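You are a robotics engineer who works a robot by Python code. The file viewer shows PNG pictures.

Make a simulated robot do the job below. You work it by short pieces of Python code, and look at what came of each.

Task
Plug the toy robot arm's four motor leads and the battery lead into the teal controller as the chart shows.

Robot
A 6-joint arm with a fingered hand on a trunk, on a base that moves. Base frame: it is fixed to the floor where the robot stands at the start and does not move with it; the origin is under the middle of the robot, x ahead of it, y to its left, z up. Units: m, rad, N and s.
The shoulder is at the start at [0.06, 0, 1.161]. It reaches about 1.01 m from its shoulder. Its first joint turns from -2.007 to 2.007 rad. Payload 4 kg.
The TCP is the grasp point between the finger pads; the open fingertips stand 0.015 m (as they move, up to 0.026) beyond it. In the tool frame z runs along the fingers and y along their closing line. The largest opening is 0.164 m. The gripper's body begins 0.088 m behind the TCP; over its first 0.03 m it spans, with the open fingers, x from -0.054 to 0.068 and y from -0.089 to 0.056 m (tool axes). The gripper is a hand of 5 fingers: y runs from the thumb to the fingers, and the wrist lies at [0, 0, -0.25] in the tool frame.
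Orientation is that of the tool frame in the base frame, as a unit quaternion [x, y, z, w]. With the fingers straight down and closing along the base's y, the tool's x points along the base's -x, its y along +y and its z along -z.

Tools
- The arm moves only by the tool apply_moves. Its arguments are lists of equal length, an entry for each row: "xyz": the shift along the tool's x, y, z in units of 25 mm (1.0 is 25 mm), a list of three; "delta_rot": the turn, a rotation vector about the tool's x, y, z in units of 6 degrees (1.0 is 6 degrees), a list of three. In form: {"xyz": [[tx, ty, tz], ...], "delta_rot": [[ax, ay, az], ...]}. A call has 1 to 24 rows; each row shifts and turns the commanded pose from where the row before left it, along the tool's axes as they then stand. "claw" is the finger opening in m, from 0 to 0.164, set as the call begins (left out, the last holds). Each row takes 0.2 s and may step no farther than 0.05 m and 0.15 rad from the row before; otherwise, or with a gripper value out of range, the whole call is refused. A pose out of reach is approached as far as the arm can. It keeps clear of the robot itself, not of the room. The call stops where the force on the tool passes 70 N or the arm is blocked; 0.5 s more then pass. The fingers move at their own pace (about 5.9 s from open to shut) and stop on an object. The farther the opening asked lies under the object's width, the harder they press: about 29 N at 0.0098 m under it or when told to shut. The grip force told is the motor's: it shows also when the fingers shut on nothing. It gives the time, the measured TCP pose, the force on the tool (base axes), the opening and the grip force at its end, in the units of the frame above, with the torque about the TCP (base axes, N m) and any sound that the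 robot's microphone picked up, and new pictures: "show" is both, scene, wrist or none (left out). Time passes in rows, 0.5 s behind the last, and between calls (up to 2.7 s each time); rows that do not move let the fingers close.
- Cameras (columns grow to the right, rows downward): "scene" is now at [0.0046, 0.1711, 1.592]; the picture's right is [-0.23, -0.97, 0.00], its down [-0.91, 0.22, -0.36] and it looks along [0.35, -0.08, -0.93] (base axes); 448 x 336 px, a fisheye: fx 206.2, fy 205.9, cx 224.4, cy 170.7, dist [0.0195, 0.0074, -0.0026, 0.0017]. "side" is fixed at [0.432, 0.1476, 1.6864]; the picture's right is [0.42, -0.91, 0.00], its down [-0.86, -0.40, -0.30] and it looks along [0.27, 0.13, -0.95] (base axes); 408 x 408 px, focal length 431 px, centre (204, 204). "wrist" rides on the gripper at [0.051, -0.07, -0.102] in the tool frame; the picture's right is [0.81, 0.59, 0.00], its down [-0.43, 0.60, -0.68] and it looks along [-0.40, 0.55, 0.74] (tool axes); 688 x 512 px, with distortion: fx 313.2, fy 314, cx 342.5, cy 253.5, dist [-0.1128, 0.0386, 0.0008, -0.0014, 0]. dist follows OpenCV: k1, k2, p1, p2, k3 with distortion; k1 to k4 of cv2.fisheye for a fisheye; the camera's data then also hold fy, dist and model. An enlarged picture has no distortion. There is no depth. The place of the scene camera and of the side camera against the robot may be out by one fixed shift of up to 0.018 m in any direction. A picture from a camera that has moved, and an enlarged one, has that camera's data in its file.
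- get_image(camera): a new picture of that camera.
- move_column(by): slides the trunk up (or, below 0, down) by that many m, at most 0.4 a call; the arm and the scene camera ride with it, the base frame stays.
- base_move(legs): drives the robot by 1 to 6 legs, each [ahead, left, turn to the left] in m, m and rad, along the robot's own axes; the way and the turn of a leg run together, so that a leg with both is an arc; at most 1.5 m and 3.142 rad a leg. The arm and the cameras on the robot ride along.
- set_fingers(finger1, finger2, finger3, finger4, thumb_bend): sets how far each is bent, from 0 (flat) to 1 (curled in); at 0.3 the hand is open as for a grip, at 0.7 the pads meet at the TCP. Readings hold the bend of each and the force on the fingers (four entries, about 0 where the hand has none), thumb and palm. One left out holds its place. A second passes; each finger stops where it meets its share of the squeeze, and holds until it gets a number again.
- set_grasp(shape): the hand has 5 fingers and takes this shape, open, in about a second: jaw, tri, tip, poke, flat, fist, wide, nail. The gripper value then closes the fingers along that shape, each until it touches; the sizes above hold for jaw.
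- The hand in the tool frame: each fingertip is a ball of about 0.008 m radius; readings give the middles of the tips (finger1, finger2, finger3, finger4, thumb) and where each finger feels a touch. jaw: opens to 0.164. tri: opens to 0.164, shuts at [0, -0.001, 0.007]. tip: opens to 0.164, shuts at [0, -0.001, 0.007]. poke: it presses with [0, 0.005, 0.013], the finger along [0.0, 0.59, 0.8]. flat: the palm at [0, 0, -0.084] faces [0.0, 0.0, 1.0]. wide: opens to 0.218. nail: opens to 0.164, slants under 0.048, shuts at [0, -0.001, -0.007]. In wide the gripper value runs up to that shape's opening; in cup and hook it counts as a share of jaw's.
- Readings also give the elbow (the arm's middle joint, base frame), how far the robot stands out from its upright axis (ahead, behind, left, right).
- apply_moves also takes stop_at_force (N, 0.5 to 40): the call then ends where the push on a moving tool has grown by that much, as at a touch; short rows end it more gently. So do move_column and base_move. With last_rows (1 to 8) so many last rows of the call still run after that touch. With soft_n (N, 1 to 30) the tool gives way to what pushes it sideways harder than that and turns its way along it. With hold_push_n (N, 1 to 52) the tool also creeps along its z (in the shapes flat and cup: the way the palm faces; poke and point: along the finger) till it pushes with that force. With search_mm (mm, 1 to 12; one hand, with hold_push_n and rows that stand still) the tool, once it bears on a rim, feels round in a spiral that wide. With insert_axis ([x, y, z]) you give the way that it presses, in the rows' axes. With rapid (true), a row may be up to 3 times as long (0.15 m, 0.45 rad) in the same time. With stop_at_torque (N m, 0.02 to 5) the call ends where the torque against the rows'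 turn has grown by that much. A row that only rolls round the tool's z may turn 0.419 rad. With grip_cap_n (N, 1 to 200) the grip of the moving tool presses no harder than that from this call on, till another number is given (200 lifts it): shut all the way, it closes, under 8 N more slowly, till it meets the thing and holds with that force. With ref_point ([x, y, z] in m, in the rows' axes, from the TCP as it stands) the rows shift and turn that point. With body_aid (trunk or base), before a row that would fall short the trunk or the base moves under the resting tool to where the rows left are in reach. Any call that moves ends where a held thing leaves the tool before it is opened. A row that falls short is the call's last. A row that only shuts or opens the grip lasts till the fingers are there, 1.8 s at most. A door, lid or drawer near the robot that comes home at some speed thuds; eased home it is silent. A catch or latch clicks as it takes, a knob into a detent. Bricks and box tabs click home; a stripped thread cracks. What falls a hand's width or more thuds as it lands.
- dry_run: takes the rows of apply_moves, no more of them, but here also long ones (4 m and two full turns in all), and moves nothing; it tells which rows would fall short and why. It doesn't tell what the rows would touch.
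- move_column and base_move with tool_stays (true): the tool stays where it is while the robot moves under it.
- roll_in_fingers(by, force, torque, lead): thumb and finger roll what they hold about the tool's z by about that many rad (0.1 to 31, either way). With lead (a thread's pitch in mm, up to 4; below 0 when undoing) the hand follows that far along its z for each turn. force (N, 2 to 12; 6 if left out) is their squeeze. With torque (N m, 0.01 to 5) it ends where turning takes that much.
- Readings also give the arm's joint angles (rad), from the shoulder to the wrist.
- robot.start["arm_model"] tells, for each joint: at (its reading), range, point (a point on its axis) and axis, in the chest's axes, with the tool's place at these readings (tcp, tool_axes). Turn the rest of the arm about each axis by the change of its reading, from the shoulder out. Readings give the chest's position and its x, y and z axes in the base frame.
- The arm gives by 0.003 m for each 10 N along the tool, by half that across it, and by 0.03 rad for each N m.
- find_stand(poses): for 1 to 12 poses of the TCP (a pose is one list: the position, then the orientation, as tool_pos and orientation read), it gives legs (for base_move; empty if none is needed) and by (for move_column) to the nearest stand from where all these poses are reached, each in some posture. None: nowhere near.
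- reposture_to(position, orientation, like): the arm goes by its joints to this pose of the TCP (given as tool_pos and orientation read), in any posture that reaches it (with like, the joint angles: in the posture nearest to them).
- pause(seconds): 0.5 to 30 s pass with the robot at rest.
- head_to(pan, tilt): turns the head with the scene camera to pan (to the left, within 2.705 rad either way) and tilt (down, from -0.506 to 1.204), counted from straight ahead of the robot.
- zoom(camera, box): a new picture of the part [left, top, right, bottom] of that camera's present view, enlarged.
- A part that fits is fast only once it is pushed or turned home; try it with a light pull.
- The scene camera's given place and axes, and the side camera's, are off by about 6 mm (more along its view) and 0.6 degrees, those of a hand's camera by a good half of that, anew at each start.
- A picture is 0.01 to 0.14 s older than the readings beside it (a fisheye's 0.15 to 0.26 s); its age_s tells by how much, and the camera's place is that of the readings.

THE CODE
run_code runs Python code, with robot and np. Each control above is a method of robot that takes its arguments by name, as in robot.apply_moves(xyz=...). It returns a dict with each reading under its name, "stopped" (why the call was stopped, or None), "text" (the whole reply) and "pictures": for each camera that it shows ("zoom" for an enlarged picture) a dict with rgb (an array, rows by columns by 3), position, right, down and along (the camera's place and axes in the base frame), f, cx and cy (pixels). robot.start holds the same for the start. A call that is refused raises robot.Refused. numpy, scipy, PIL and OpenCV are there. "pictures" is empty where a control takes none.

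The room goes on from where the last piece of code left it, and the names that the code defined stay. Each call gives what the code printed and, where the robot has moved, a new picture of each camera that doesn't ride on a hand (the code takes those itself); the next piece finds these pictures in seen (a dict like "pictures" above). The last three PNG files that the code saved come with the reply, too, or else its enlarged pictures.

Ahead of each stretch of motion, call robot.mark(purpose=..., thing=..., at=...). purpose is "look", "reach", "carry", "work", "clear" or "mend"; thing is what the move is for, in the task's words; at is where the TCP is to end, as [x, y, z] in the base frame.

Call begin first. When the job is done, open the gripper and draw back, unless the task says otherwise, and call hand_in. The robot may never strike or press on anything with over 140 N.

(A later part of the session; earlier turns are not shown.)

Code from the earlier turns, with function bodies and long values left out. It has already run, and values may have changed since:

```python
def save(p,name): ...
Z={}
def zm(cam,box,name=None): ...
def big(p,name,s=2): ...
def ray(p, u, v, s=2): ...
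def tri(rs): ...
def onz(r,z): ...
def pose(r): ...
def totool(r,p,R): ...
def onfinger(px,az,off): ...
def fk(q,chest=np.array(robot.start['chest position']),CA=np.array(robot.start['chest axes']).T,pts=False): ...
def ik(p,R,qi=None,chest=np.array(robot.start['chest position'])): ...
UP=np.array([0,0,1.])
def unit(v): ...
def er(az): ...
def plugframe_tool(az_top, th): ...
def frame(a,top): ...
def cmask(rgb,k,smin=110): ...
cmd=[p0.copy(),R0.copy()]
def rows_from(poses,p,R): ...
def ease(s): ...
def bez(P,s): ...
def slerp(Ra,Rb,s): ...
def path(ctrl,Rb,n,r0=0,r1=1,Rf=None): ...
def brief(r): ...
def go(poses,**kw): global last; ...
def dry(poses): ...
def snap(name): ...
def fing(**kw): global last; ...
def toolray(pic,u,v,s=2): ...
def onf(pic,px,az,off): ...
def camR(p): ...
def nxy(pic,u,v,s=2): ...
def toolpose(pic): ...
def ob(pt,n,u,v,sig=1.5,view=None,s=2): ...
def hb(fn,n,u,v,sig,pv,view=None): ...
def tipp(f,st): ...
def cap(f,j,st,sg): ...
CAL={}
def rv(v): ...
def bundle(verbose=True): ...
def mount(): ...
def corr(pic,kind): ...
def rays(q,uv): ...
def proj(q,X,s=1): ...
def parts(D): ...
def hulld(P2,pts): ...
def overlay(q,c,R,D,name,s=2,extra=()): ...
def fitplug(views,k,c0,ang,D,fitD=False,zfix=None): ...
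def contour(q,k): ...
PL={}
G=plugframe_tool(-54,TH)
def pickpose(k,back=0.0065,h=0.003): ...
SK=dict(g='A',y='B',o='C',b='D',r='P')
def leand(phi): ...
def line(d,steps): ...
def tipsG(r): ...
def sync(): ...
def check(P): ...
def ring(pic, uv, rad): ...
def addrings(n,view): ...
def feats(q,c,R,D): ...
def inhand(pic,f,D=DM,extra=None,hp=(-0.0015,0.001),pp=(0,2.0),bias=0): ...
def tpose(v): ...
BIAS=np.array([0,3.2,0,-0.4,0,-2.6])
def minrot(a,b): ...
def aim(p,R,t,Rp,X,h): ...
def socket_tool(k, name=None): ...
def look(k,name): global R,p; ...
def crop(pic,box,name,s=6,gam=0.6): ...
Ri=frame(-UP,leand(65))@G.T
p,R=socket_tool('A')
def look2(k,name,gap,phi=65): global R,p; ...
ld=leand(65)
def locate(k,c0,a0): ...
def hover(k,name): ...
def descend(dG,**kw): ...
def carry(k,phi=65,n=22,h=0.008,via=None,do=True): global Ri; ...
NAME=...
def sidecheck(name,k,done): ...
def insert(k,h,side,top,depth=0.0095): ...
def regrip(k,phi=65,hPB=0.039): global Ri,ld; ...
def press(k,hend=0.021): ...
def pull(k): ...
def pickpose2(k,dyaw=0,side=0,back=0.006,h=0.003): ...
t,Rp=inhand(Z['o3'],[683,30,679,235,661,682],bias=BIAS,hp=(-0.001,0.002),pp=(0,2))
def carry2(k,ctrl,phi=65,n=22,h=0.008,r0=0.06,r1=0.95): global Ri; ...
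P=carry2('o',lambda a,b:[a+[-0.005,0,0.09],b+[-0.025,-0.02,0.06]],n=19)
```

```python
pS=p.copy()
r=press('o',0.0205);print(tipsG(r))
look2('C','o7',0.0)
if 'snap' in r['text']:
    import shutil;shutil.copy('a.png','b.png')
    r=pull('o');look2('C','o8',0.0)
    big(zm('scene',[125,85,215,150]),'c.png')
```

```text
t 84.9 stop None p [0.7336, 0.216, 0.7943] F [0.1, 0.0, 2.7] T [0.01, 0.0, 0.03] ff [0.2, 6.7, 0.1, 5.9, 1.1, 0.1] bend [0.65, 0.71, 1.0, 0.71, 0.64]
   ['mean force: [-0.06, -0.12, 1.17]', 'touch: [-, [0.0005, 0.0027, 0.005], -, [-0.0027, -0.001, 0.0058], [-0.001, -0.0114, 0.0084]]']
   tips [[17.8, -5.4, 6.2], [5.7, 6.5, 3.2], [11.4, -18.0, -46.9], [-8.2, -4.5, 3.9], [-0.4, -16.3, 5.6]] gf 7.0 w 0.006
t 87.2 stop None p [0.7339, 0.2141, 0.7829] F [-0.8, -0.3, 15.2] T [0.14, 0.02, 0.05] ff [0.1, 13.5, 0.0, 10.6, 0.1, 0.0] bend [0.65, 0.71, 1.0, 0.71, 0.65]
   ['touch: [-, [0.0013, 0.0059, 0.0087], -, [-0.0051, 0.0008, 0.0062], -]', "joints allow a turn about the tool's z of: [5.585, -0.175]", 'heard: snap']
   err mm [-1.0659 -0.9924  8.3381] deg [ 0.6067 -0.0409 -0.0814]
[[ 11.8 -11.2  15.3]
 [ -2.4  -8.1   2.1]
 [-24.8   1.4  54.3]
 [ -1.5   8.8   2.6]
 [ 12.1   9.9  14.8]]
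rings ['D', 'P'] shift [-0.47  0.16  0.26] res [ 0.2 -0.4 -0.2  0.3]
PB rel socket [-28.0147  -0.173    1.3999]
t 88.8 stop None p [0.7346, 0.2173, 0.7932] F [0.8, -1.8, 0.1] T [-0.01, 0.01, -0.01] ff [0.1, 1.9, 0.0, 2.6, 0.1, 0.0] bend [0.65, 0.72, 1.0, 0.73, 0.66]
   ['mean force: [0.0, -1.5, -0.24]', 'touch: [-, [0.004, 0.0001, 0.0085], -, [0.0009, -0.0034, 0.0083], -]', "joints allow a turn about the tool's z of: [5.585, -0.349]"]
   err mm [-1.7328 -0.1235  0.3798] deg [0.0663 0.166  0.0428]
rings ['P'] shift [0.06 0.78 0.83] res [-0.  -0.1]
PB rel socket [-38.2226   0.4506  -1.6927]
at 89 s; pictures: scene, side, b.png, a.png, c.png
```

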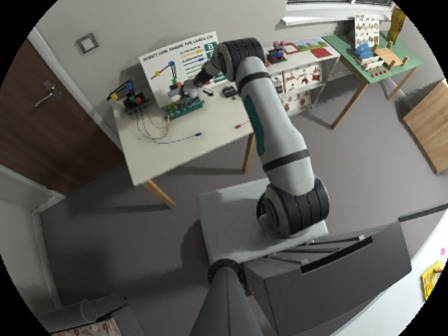

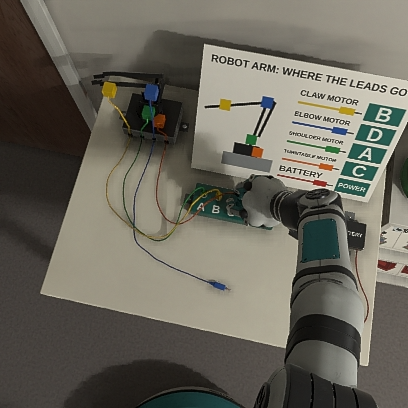

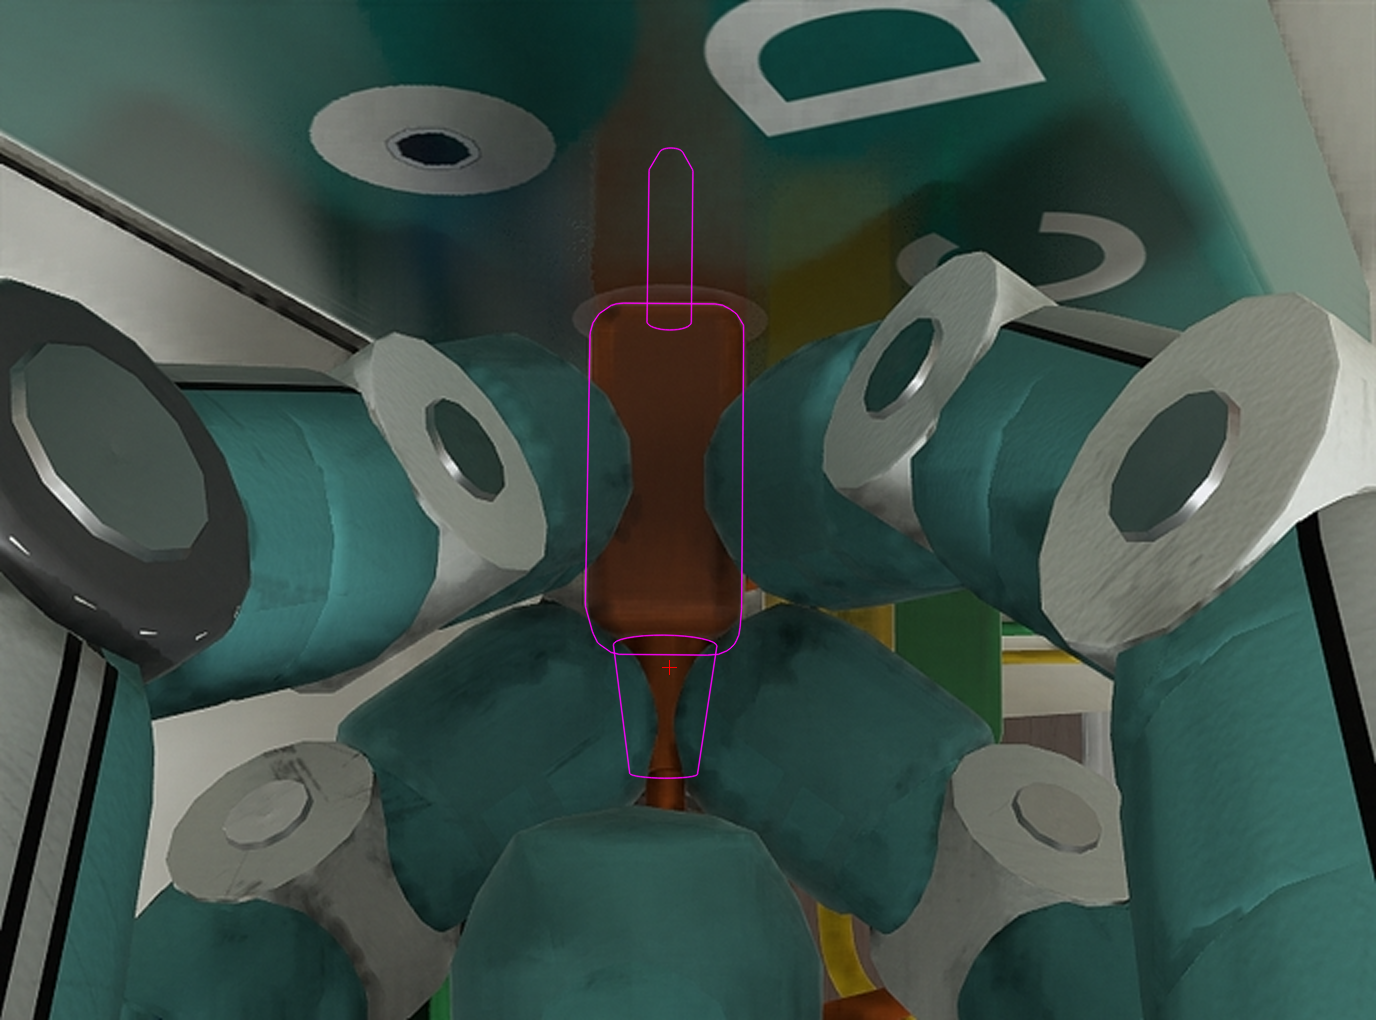

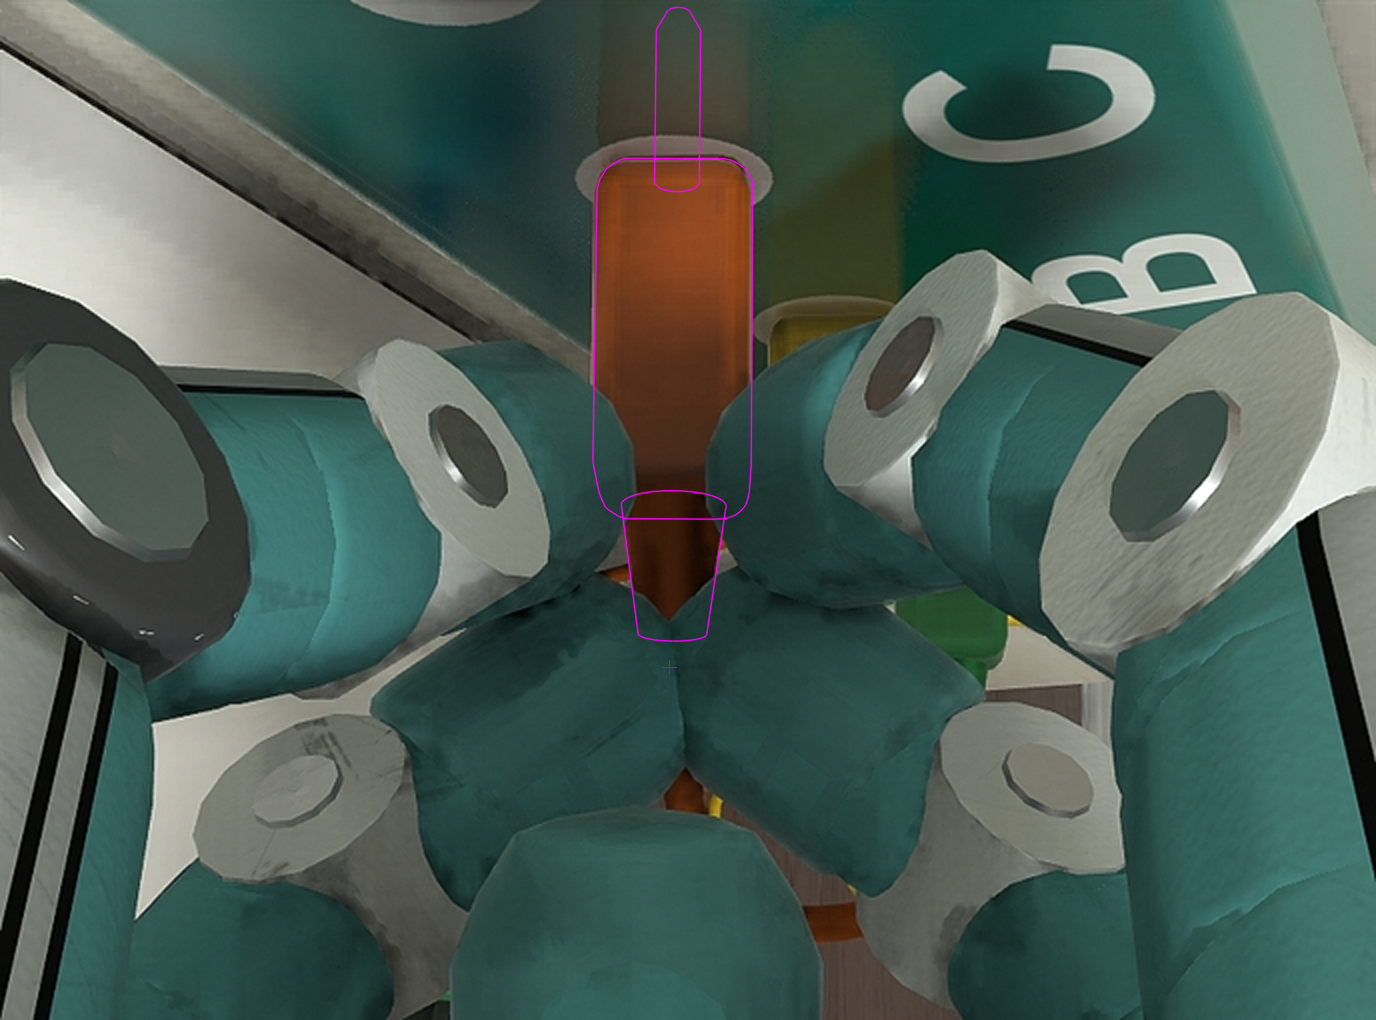

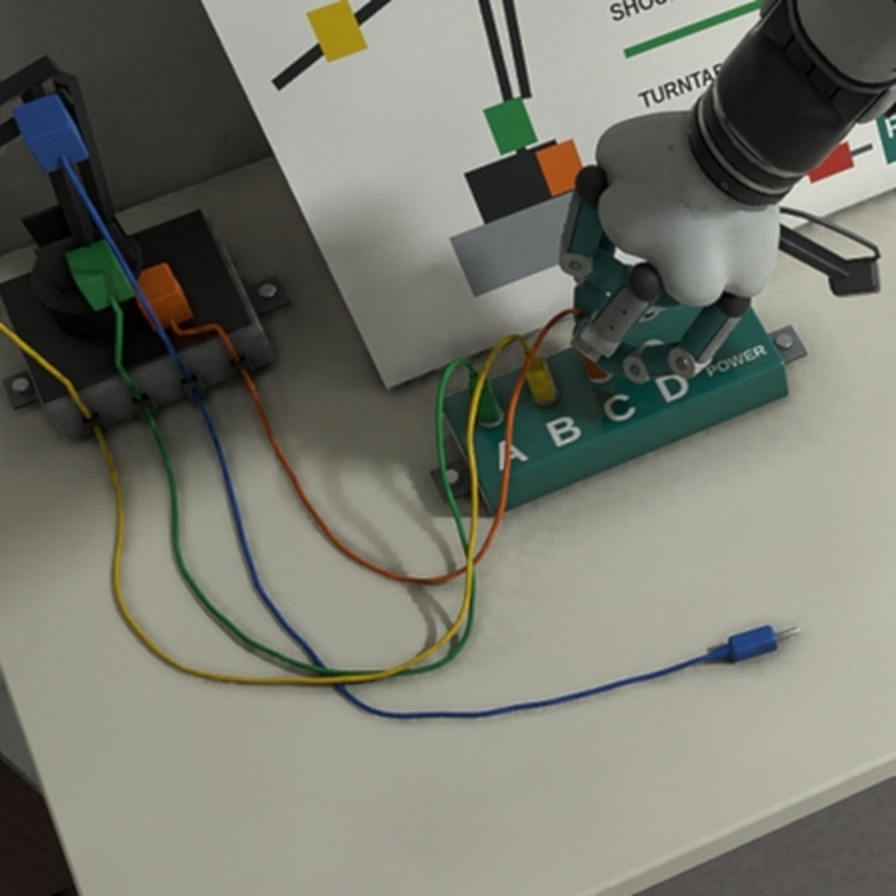

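```python
locate('b',*PL['b'])
pk,Rk=pickpose2('b',0,0,back=0.0055)
robot.mark(purpose='clear',thing=NAME['o'],at=(cmd[0]+0.03*UP+0.025*ld).tolist())
r=fing(finger2=0.64,finger4=0.64)
sync()
robot.mark(purpose='reach',thing=NAME['b'],at=pk.tolist())
for n in range(19,25):
    P=path([cmd[0]+0.04*UP+0.055*ld,[0.60,0.17,0.85],pk+[0,0,0.08],pk+0.013*UP],Rk,n,0.04,0.95)
    xyz,rot=rows_from(P,*cmd)
    if np.radians(max(np.linalg.norm(rot,axis=1))*6)<0.145: break
r=go(P)
hover('b','b1')
```

```text
b [551.6 171.3 725.3] -84.3 [] rms 0.5
t 89.8 stop None p [0.7344, 0.2169, 0.794] F [0.0, 0.5, -0.3] T [0.04, -0.01, -0.05] ff [0.1, 0.1, 0.0, 0.0, 0.0, 0.0] bend [0.65, 0.64, 1.0, 0.64, 0.66]
   ['mean force: [-0.2, -0.15, -0.26]']
   tips [[17.8, -5.4, 6.2], [12.5, 15.5, 6.8], [11.4, -18.0, -46.9], [-19.6, -5.9, 5.5], [0.6, -17.7, 6.7]] gf 0.0 w 0.0069
t 94.0 stop None p [0.55, 0.1775, 0.7478] F [0.4, -0.3, -0.9] T [0.01, -0.06, 0.03] ff [0.0, 0.0, 0.0, 0.1, 0.0, 0.0] bend [0.65, 0.64, 1.0, 0.64, 0.66]
   ["joints allow a turn about the tool's z of: [4.014, -1.745]"]
   err mm [-0.8526 -1.7558 -1.4074] deg [ 0.2812  0.2653 -0.0781]
[[ 11.8 -11.2  15.3]
 [ -1.4 -19.   -0.3]
 [-24.8   1.4  54.3]
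 [ -1.5  18.   -1.8]
 [ 12.1   9.9  14.8]]
plug in G [  3.7731   0.0774 -14.8323]
at 94 s; pictures: scene, side, c.png, a.png
```

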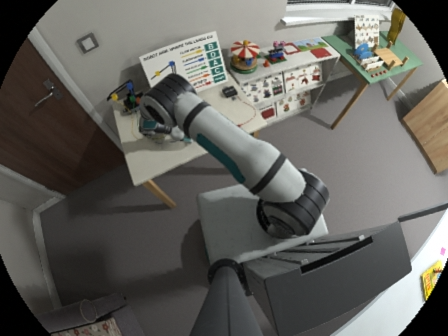

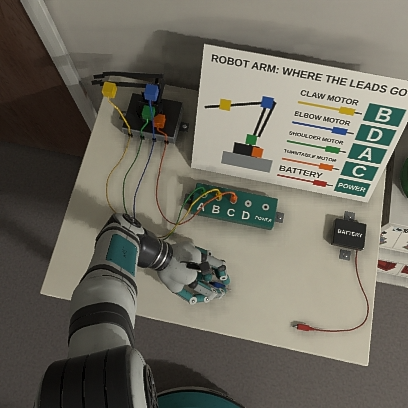

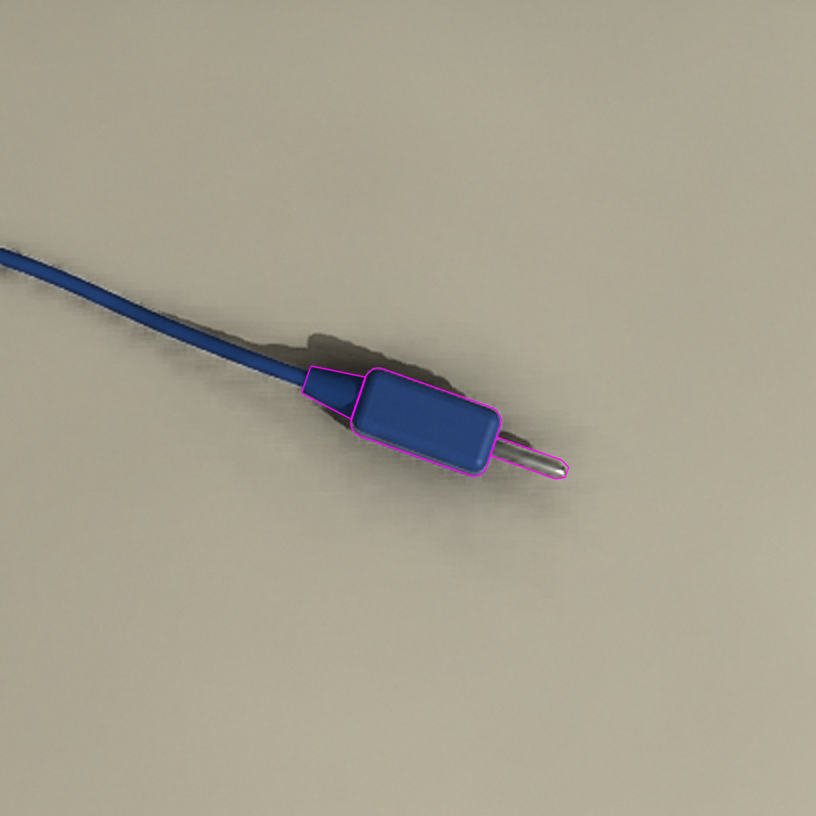

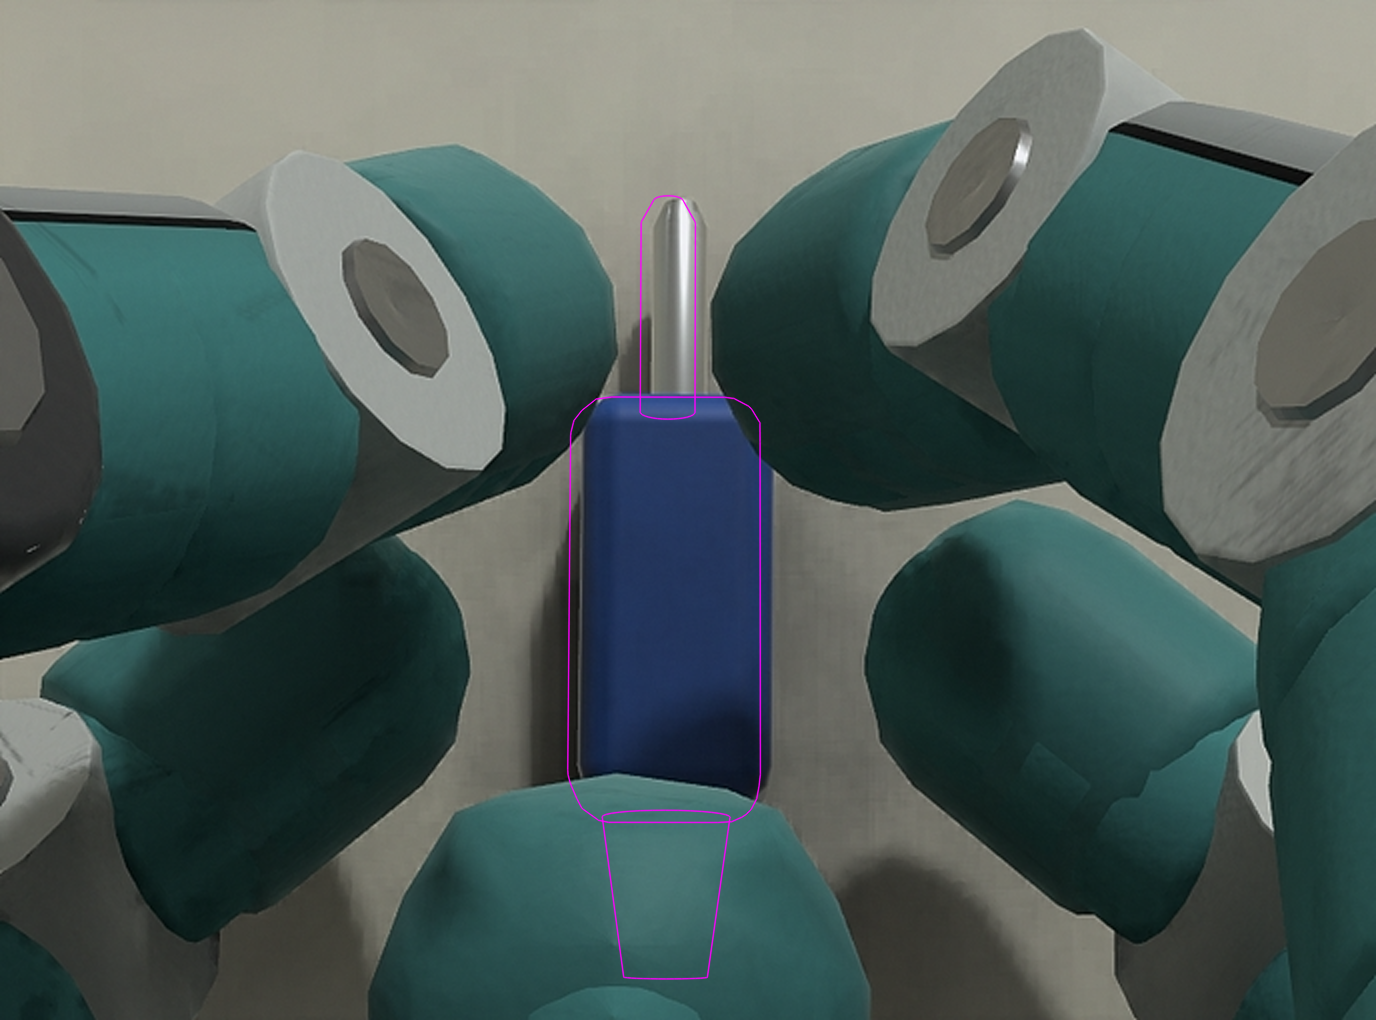

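```python
r=descend([-1.0,-0.5,-13.0],stop_at_force=7)
print(tipsG(r));big(zm('wrist',[260,165,420,285],'b2'),'b.png')
if not r['stopped']:
    r=fing(finger2=0.78,finger4=0.78)
    print(tipsG(r));big(zm('wrist',[260,165,420,285],'b3'),'a.png')
```

```text
t 95.3 stop None p [0.5491, 0.1781, 0.7383] F [-0.1, 0.1, 2.4] T [-0.03, -0.01, -0.06] ff [0.1, 1.7, 0.0, 1.6, 0.0, 0.0] bend [0.65, 0.64, 1.0, 0.64, 0.66]
   ['touch: [-, [0.0079, 0.0165, 0.0153], -, [-0.0176, -0.0015, 0.0155], -]', "joints allow a turn about the tool's z of: [4.014, -1.745]"]
   err mm [-1.1563 -2.1015  2.0926] deg [0.3552 0.0712 0.0154]
[[ 11.8 -11.2  15.3]
 [ -1.4 -19.   -0.3]
 [-24.8   1.4  54.3]
 [  0.3  18.5  -0.5]
 [ 12.1   9.9  14.8]]
t 96.2 stop None p [0.5497, 0.1781, 0.7346] F [0.3, 0.1, 0.1] T [-0.01, 0.0, -0.04] ff [0.0, 3.5, 0.1, 3.5, 0.0, 0.0] bend [0.65, 0.69, 1.0, 0.68, 0.66]
   ['mean force: [-0.26, -0.11, 1.2]', 'touch: [-, [0.0022, 0.0065, 0.0053], -, [-0.0071, -0.001, 0.0054], -]']
   tips [[17.8, -5.4, 6.2], [6.9, 10.8, 3.7], [11.4, -18.0, -46.9], [-12.5, -3.8, 4.3], [0.6, -17.7, 6.7]] gf 2.9 w 0.0068
[[ 11.8 -11.2  15.3]
 [ -2.7 -11.9   1.9]
 [-24.8   1.4  54.3]
 [ -2.   12.3   1.9]
 [ 12.1   9.9  14.8]]
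at 96 s; pictures: scene, side, b.png, a.png
```

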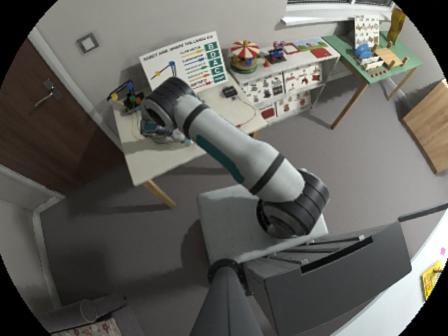

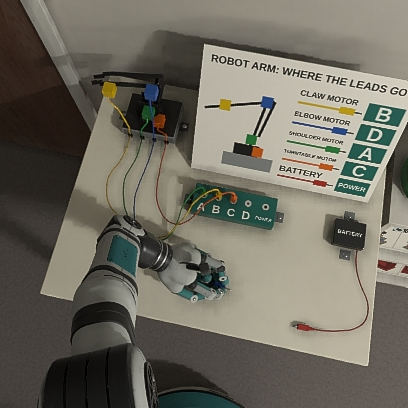

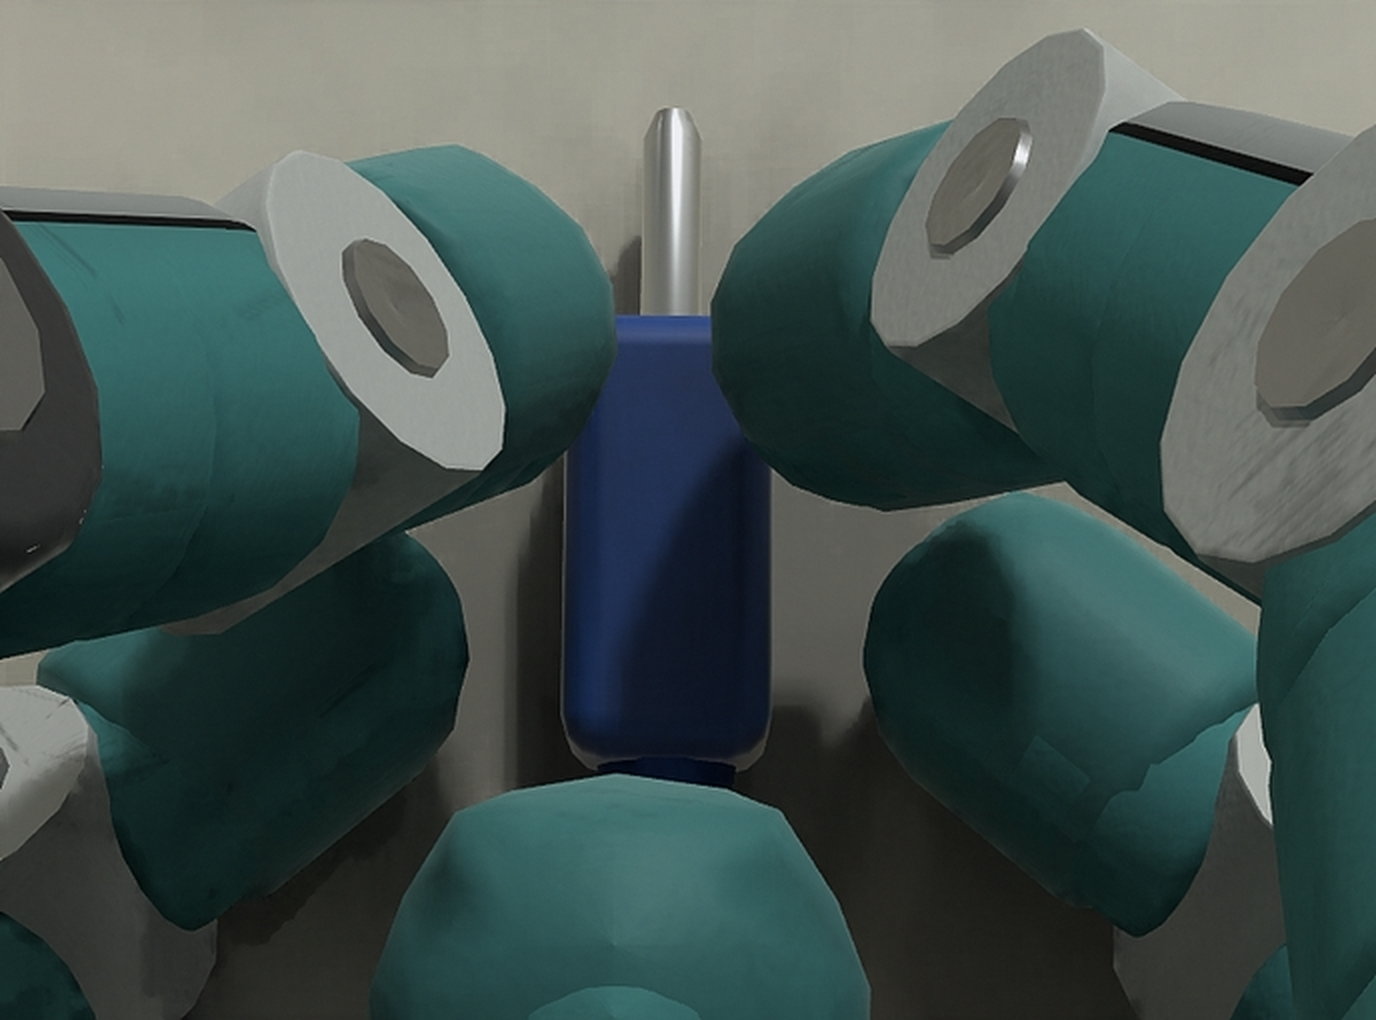

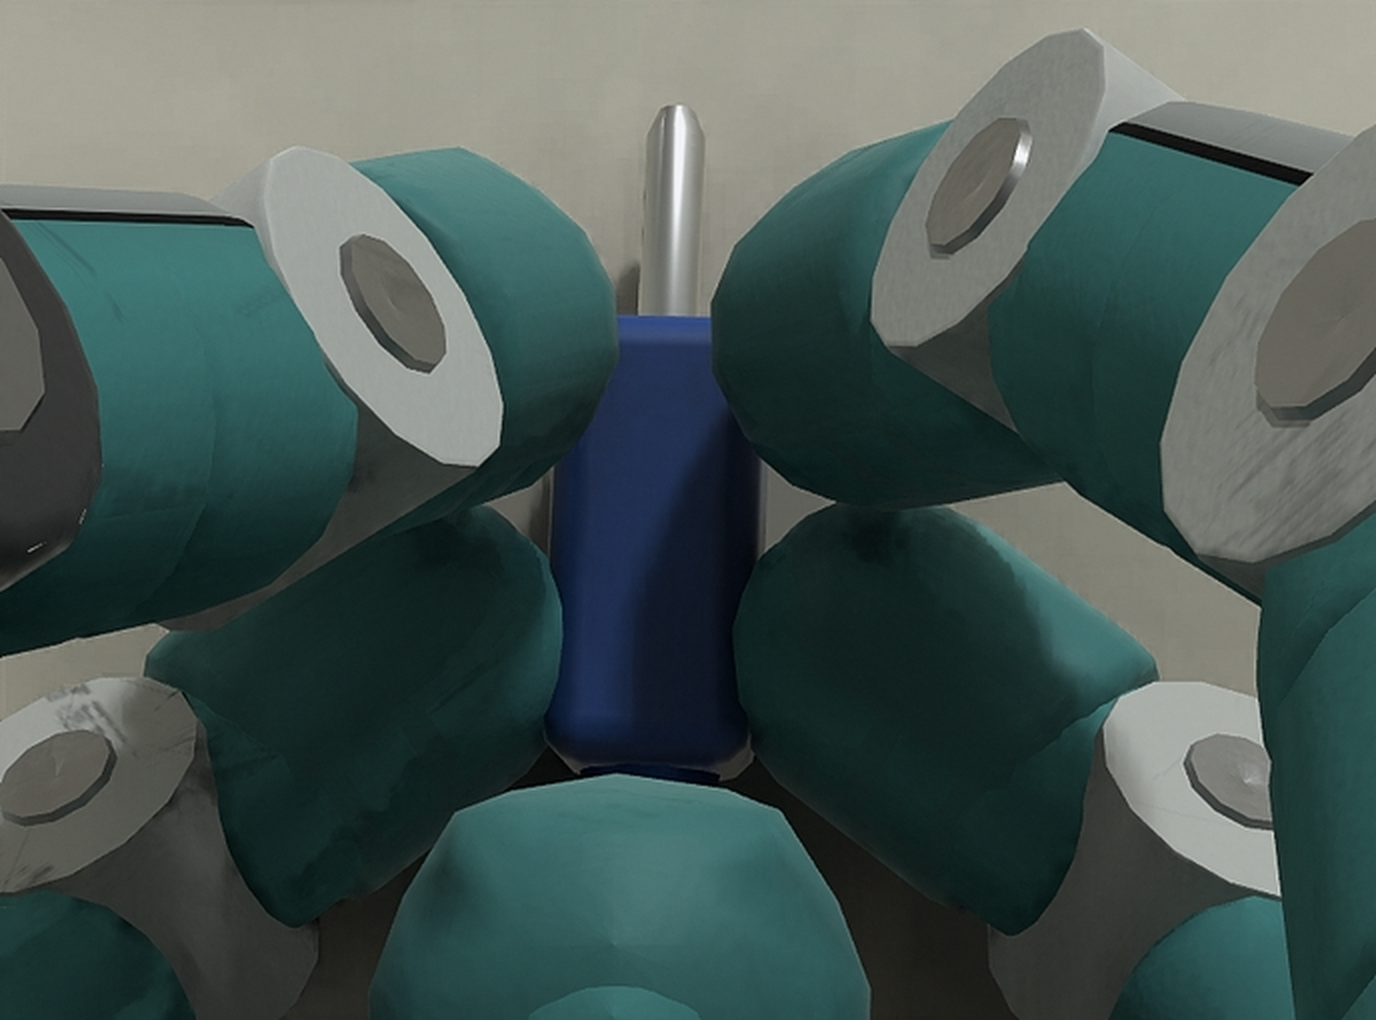

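```python
r=fing(finger2=0.78,finger4=0.78)
print(tipsG(r));big(zm('wrist',[260,165,420,285],'b3'),'a.png')
```

```text
t 97.1 stop None p [0.5497, 0.1782, 0.7347] F [-0.1, -0.5, 0.2] T [-0.01, -0.03, 0.02] ff [0.0, 8.0, 0.0, 8.1, 0.1, 0.0] bend [0.65, 0.7, 1.0, 0.69, 0.66]
   ['mean force: [0.05, -0.29, -0.03]', 'touch: [-, [0.0029, 0.0038, 0.0046], -, [-0.0069, -0.0026, 0.005], -]']
   tips [[17.8, -5.4, 6.2], [7.4, 7.7, 3.7], [11.4, -18.0, -46.9], [-12.1, -6.2, 5.0], [0.6, -17.7, 6.7]] gf 8.4 w 0.0068
[[ 11.8 -11.2  15.3]
 [ -0.9 -10.5   4.1]
 [-24.8   1.4  54.3]
 [ -0.   13.4   3.1]
 [ 12.1   9.9  14.8]]
at 97 s; pictures: scene, side, a.png
```

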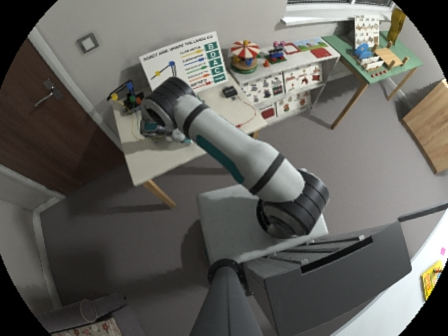

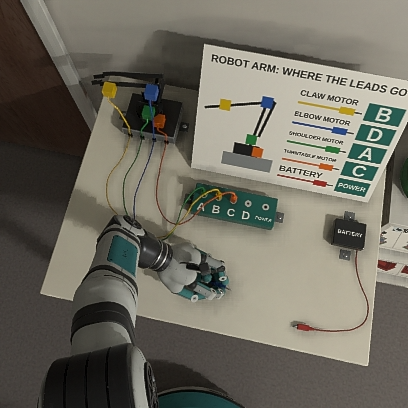

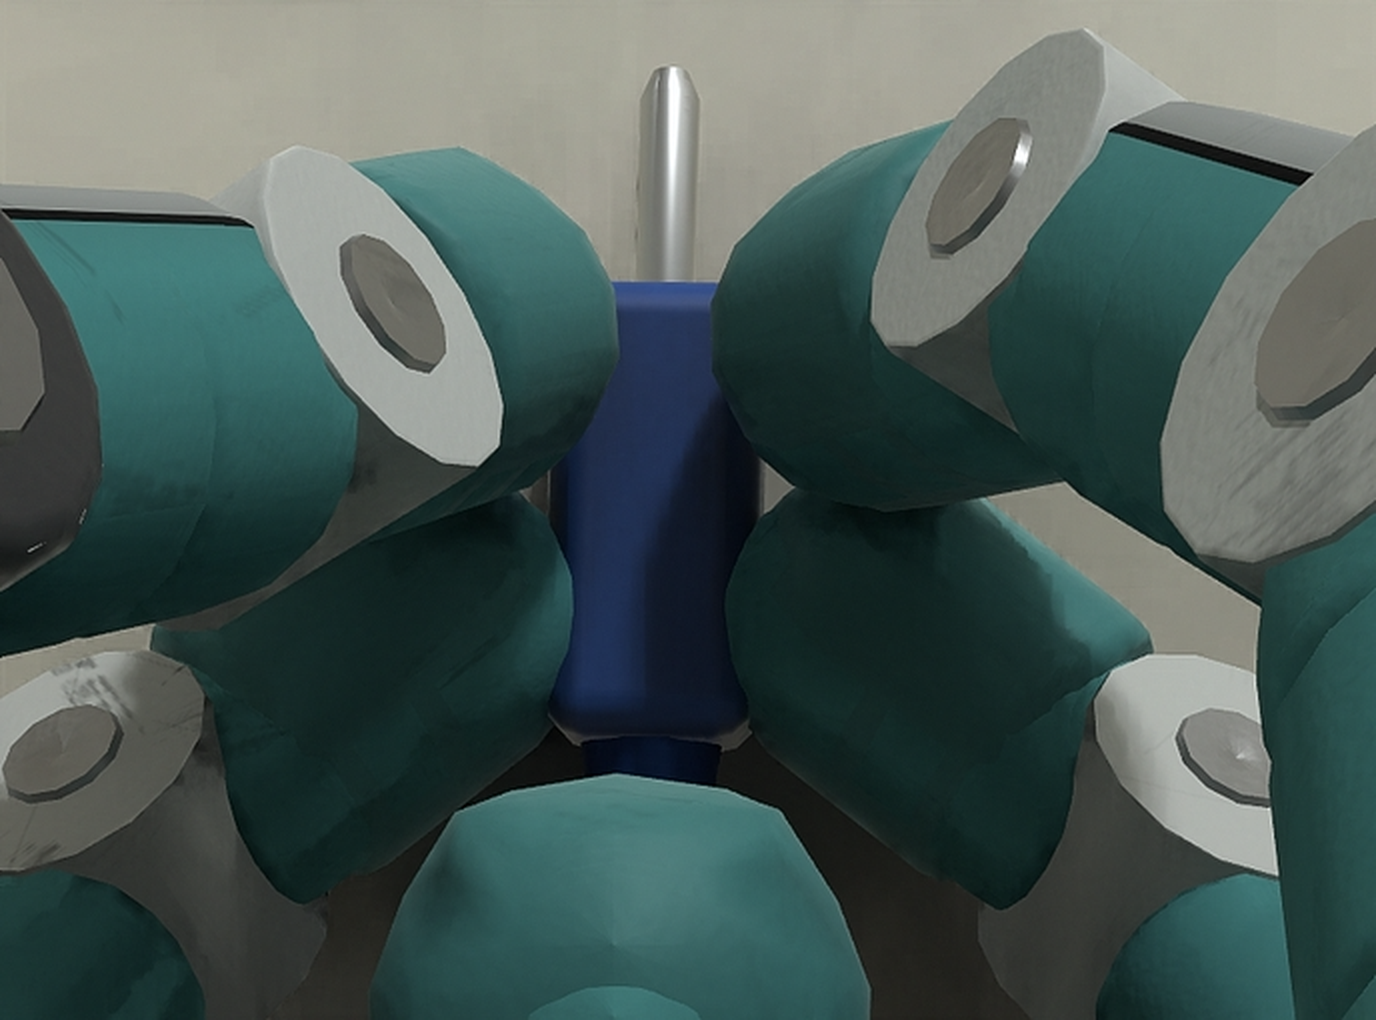

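```python
t,Rp=inhand(Z['b3'],[671,67,665,282,651,738],bias=BIAS,hp=(0.0005,0.002),pp=(0,2))
P=carry2('b',lambda a,b:[a+[0.0,0,0.09],b+[-0.035,-0.02,0.06]],n=19)
check(P[::4])
robot.mark(purpose='carry',thing=NAME['b']+' to socket D',at=P[-1][0].tolist())
r=go(P)
look('D','b4')
big(zm('scene',[125,85,215,150]),'c.png')
zm('side',[211,169,279,237],'b4_side');sidecheck('b4_side','b','C')
```

```text
centre [6.  0.3 1.3] pitch,yaw [-0.6 -1.4] tipG [33.  -0.3  1.5] res [ 0.1  0.  -0.1  0.   0.  -0.1  0.4 -0.3]
[0.551 0.178 0.737] [-0.66  1.3   1.28 -0.75  1.24 -1.13] 0.0 chart 0.179 low 0.712
[0.563 0.177 0.776] [-0.6   1.1   1.45 -0.68  1.07 -1.18] 0.0 chart 0.193 low 0.763
[0.623 0.173 0.817] [-0.37  0.9   1.55 -0.27  0.71 -1.58] 0.0 chart 0.174 low 0.836
[0.701 0.173 0.821] [-0.14  0.99  1.4   0.58  0.67 -2.38] 0.0 chart 0.118 low 0.829
[0.739 0.18  0.798] [-0.03  1.18  1.23  1.02  0.82 -2.72] 0.0 chart 0.075 low 0.789
t 101.3 stop None p [0.7418, 0.1846, 0.7939] F [0.8, -0.4, -0.4] T [0.04, -0.01, 0.02] ff [0.1, 8.1, 0.1, 8.1, 0.1, 0.0] bend [0.65, 0.7, 1.0, 0.69, 0.66]
   ['touch: [-, [0.003, 0.0048, 0.0055], -, [-0.0057, -0.0032, 0.0047], -]', "joints allow a turn about the tool's z of: [5.585, -0.175]"]
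   err mm [-0.3736  2.4339  0.9547] deg [ 0.0712 -0.0514  0.2923]
[[ 11.8 -11.2  15.3]
 [ -0.9 -10.5   4.1]
 [-24.8   1.4  54.3]
 [ -0.   13.4   3.1]
 [ 12.1   9.9  14.8]]
rings ['D', 'P'] shift [ 1.15  0.63 -0.12] res [ 1.2 -0.3 -0.8  0.2]
hole-tip [8.5475 0.0137 2.282 ] axis [-0.0016 -0.0016 -1.    ] [0.3312 2.2577 0.5757]
at 101 s; pictures: scene, side, a.png, c.png, b.png
```

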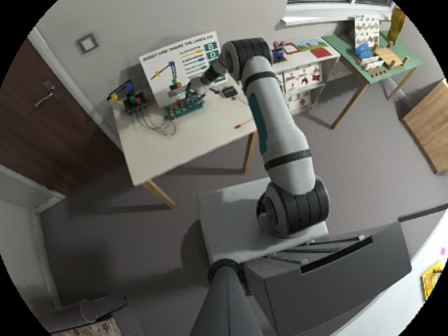

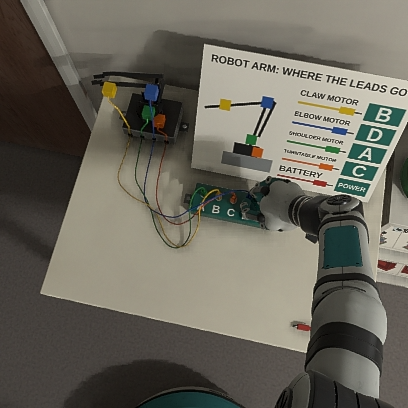

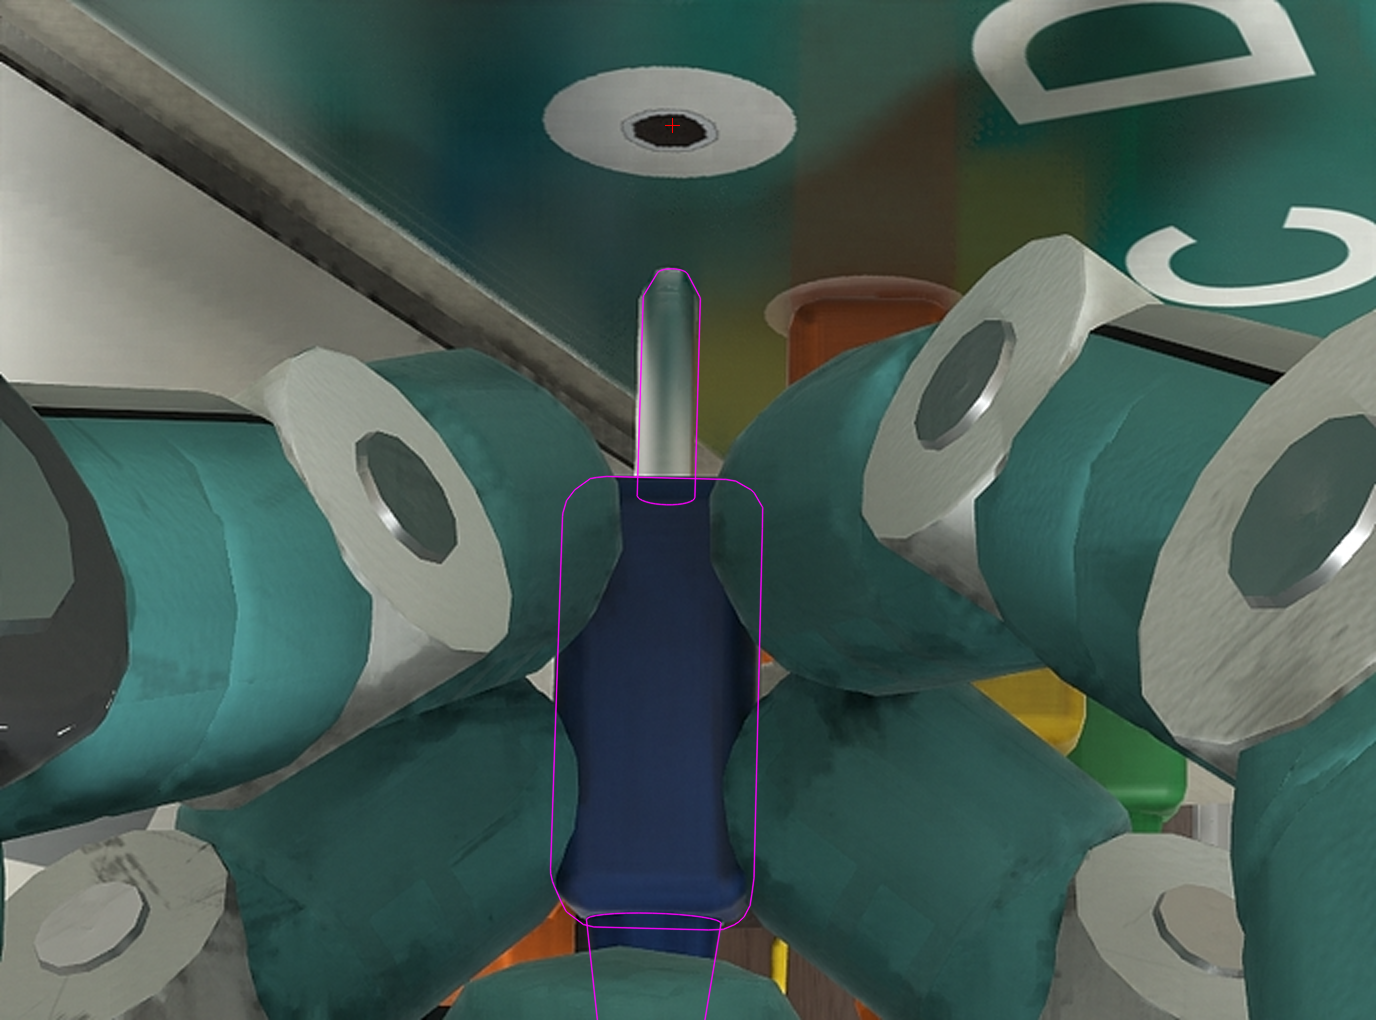

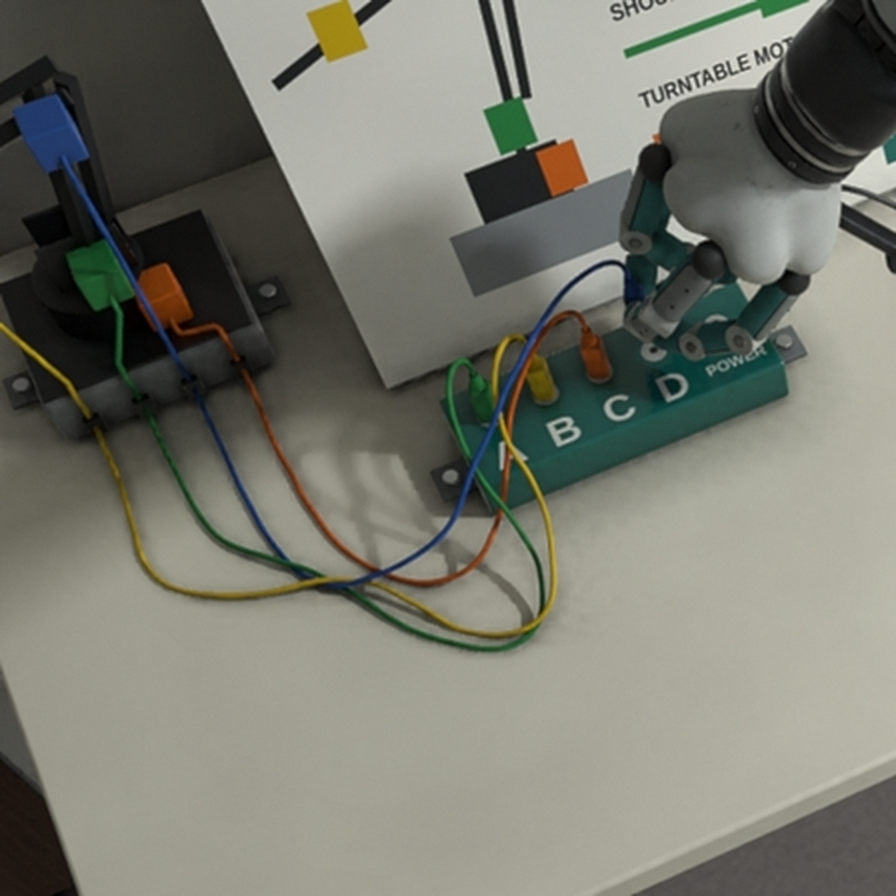

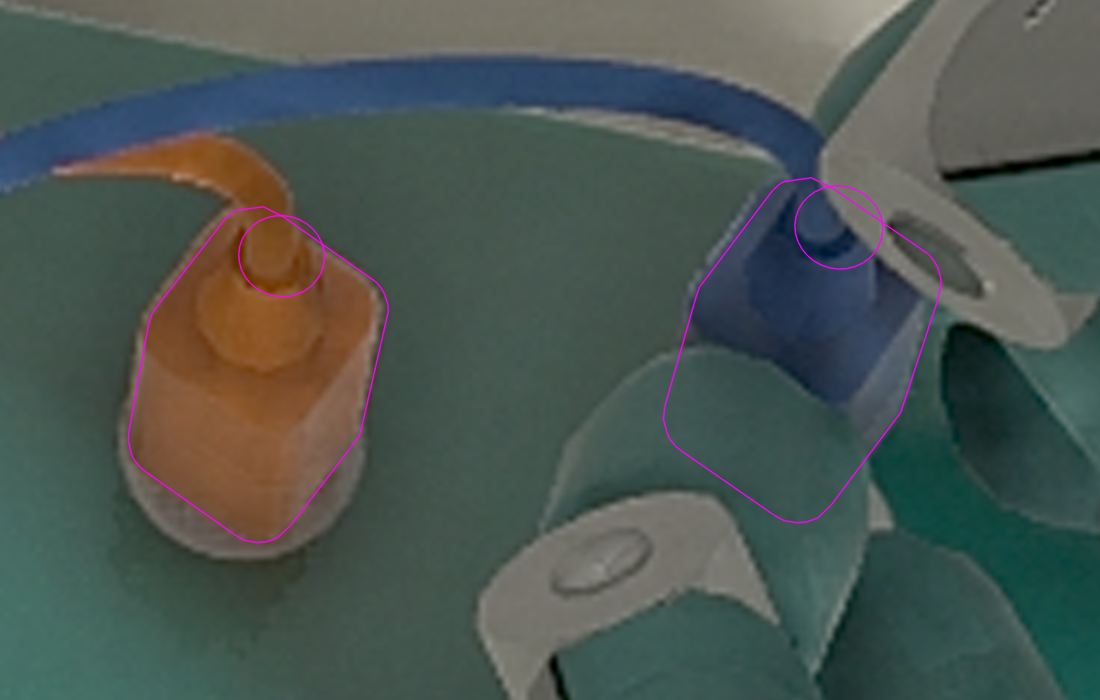

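```python
r=insert('b',0.0086,0.0,2.3,depth=0.0115)
look('D','b5')
```

```text
t 103.4 stop None p [0.7417, 0.1813, 0.7768] F [-1.3, -0.2, 5.1] T [0.03, 0.01, 0.02] ff [0.0, 10.2, 0.0, 9.4, 0.1, 0.0] bend [0.65, 0.7, 1.0, 0.69, 0.66]
   ['touch: [-, [0.0034, 0.0053, 0.0042], -, [-0.0068, -0.0014, 0.0047], -]', "joints allow a turn about the tool's z of: [5.76, -0.175]"]
   err mm [-0.2216 -0.2832  3.379 ] deg [ 0.1226 -0.0708  0.1007]
[[ 11.8 -11.2  15.3]
 [ -1.3 -10.4   3.9]
 [-24.8   1.4  54.3]
 [  0.   11.8   2.2]
 [ 12.1   9.9  14.8]]
rings [] shift [0. 0. 0.] res []
hole-tip [-8.4889 -1.0298 -0.5013] axis [-0.0005 -0.0004 -1.    ] [ 1.4364 -0.076   3.0619]
at 103 s; pictures: scene, side, a.png
```

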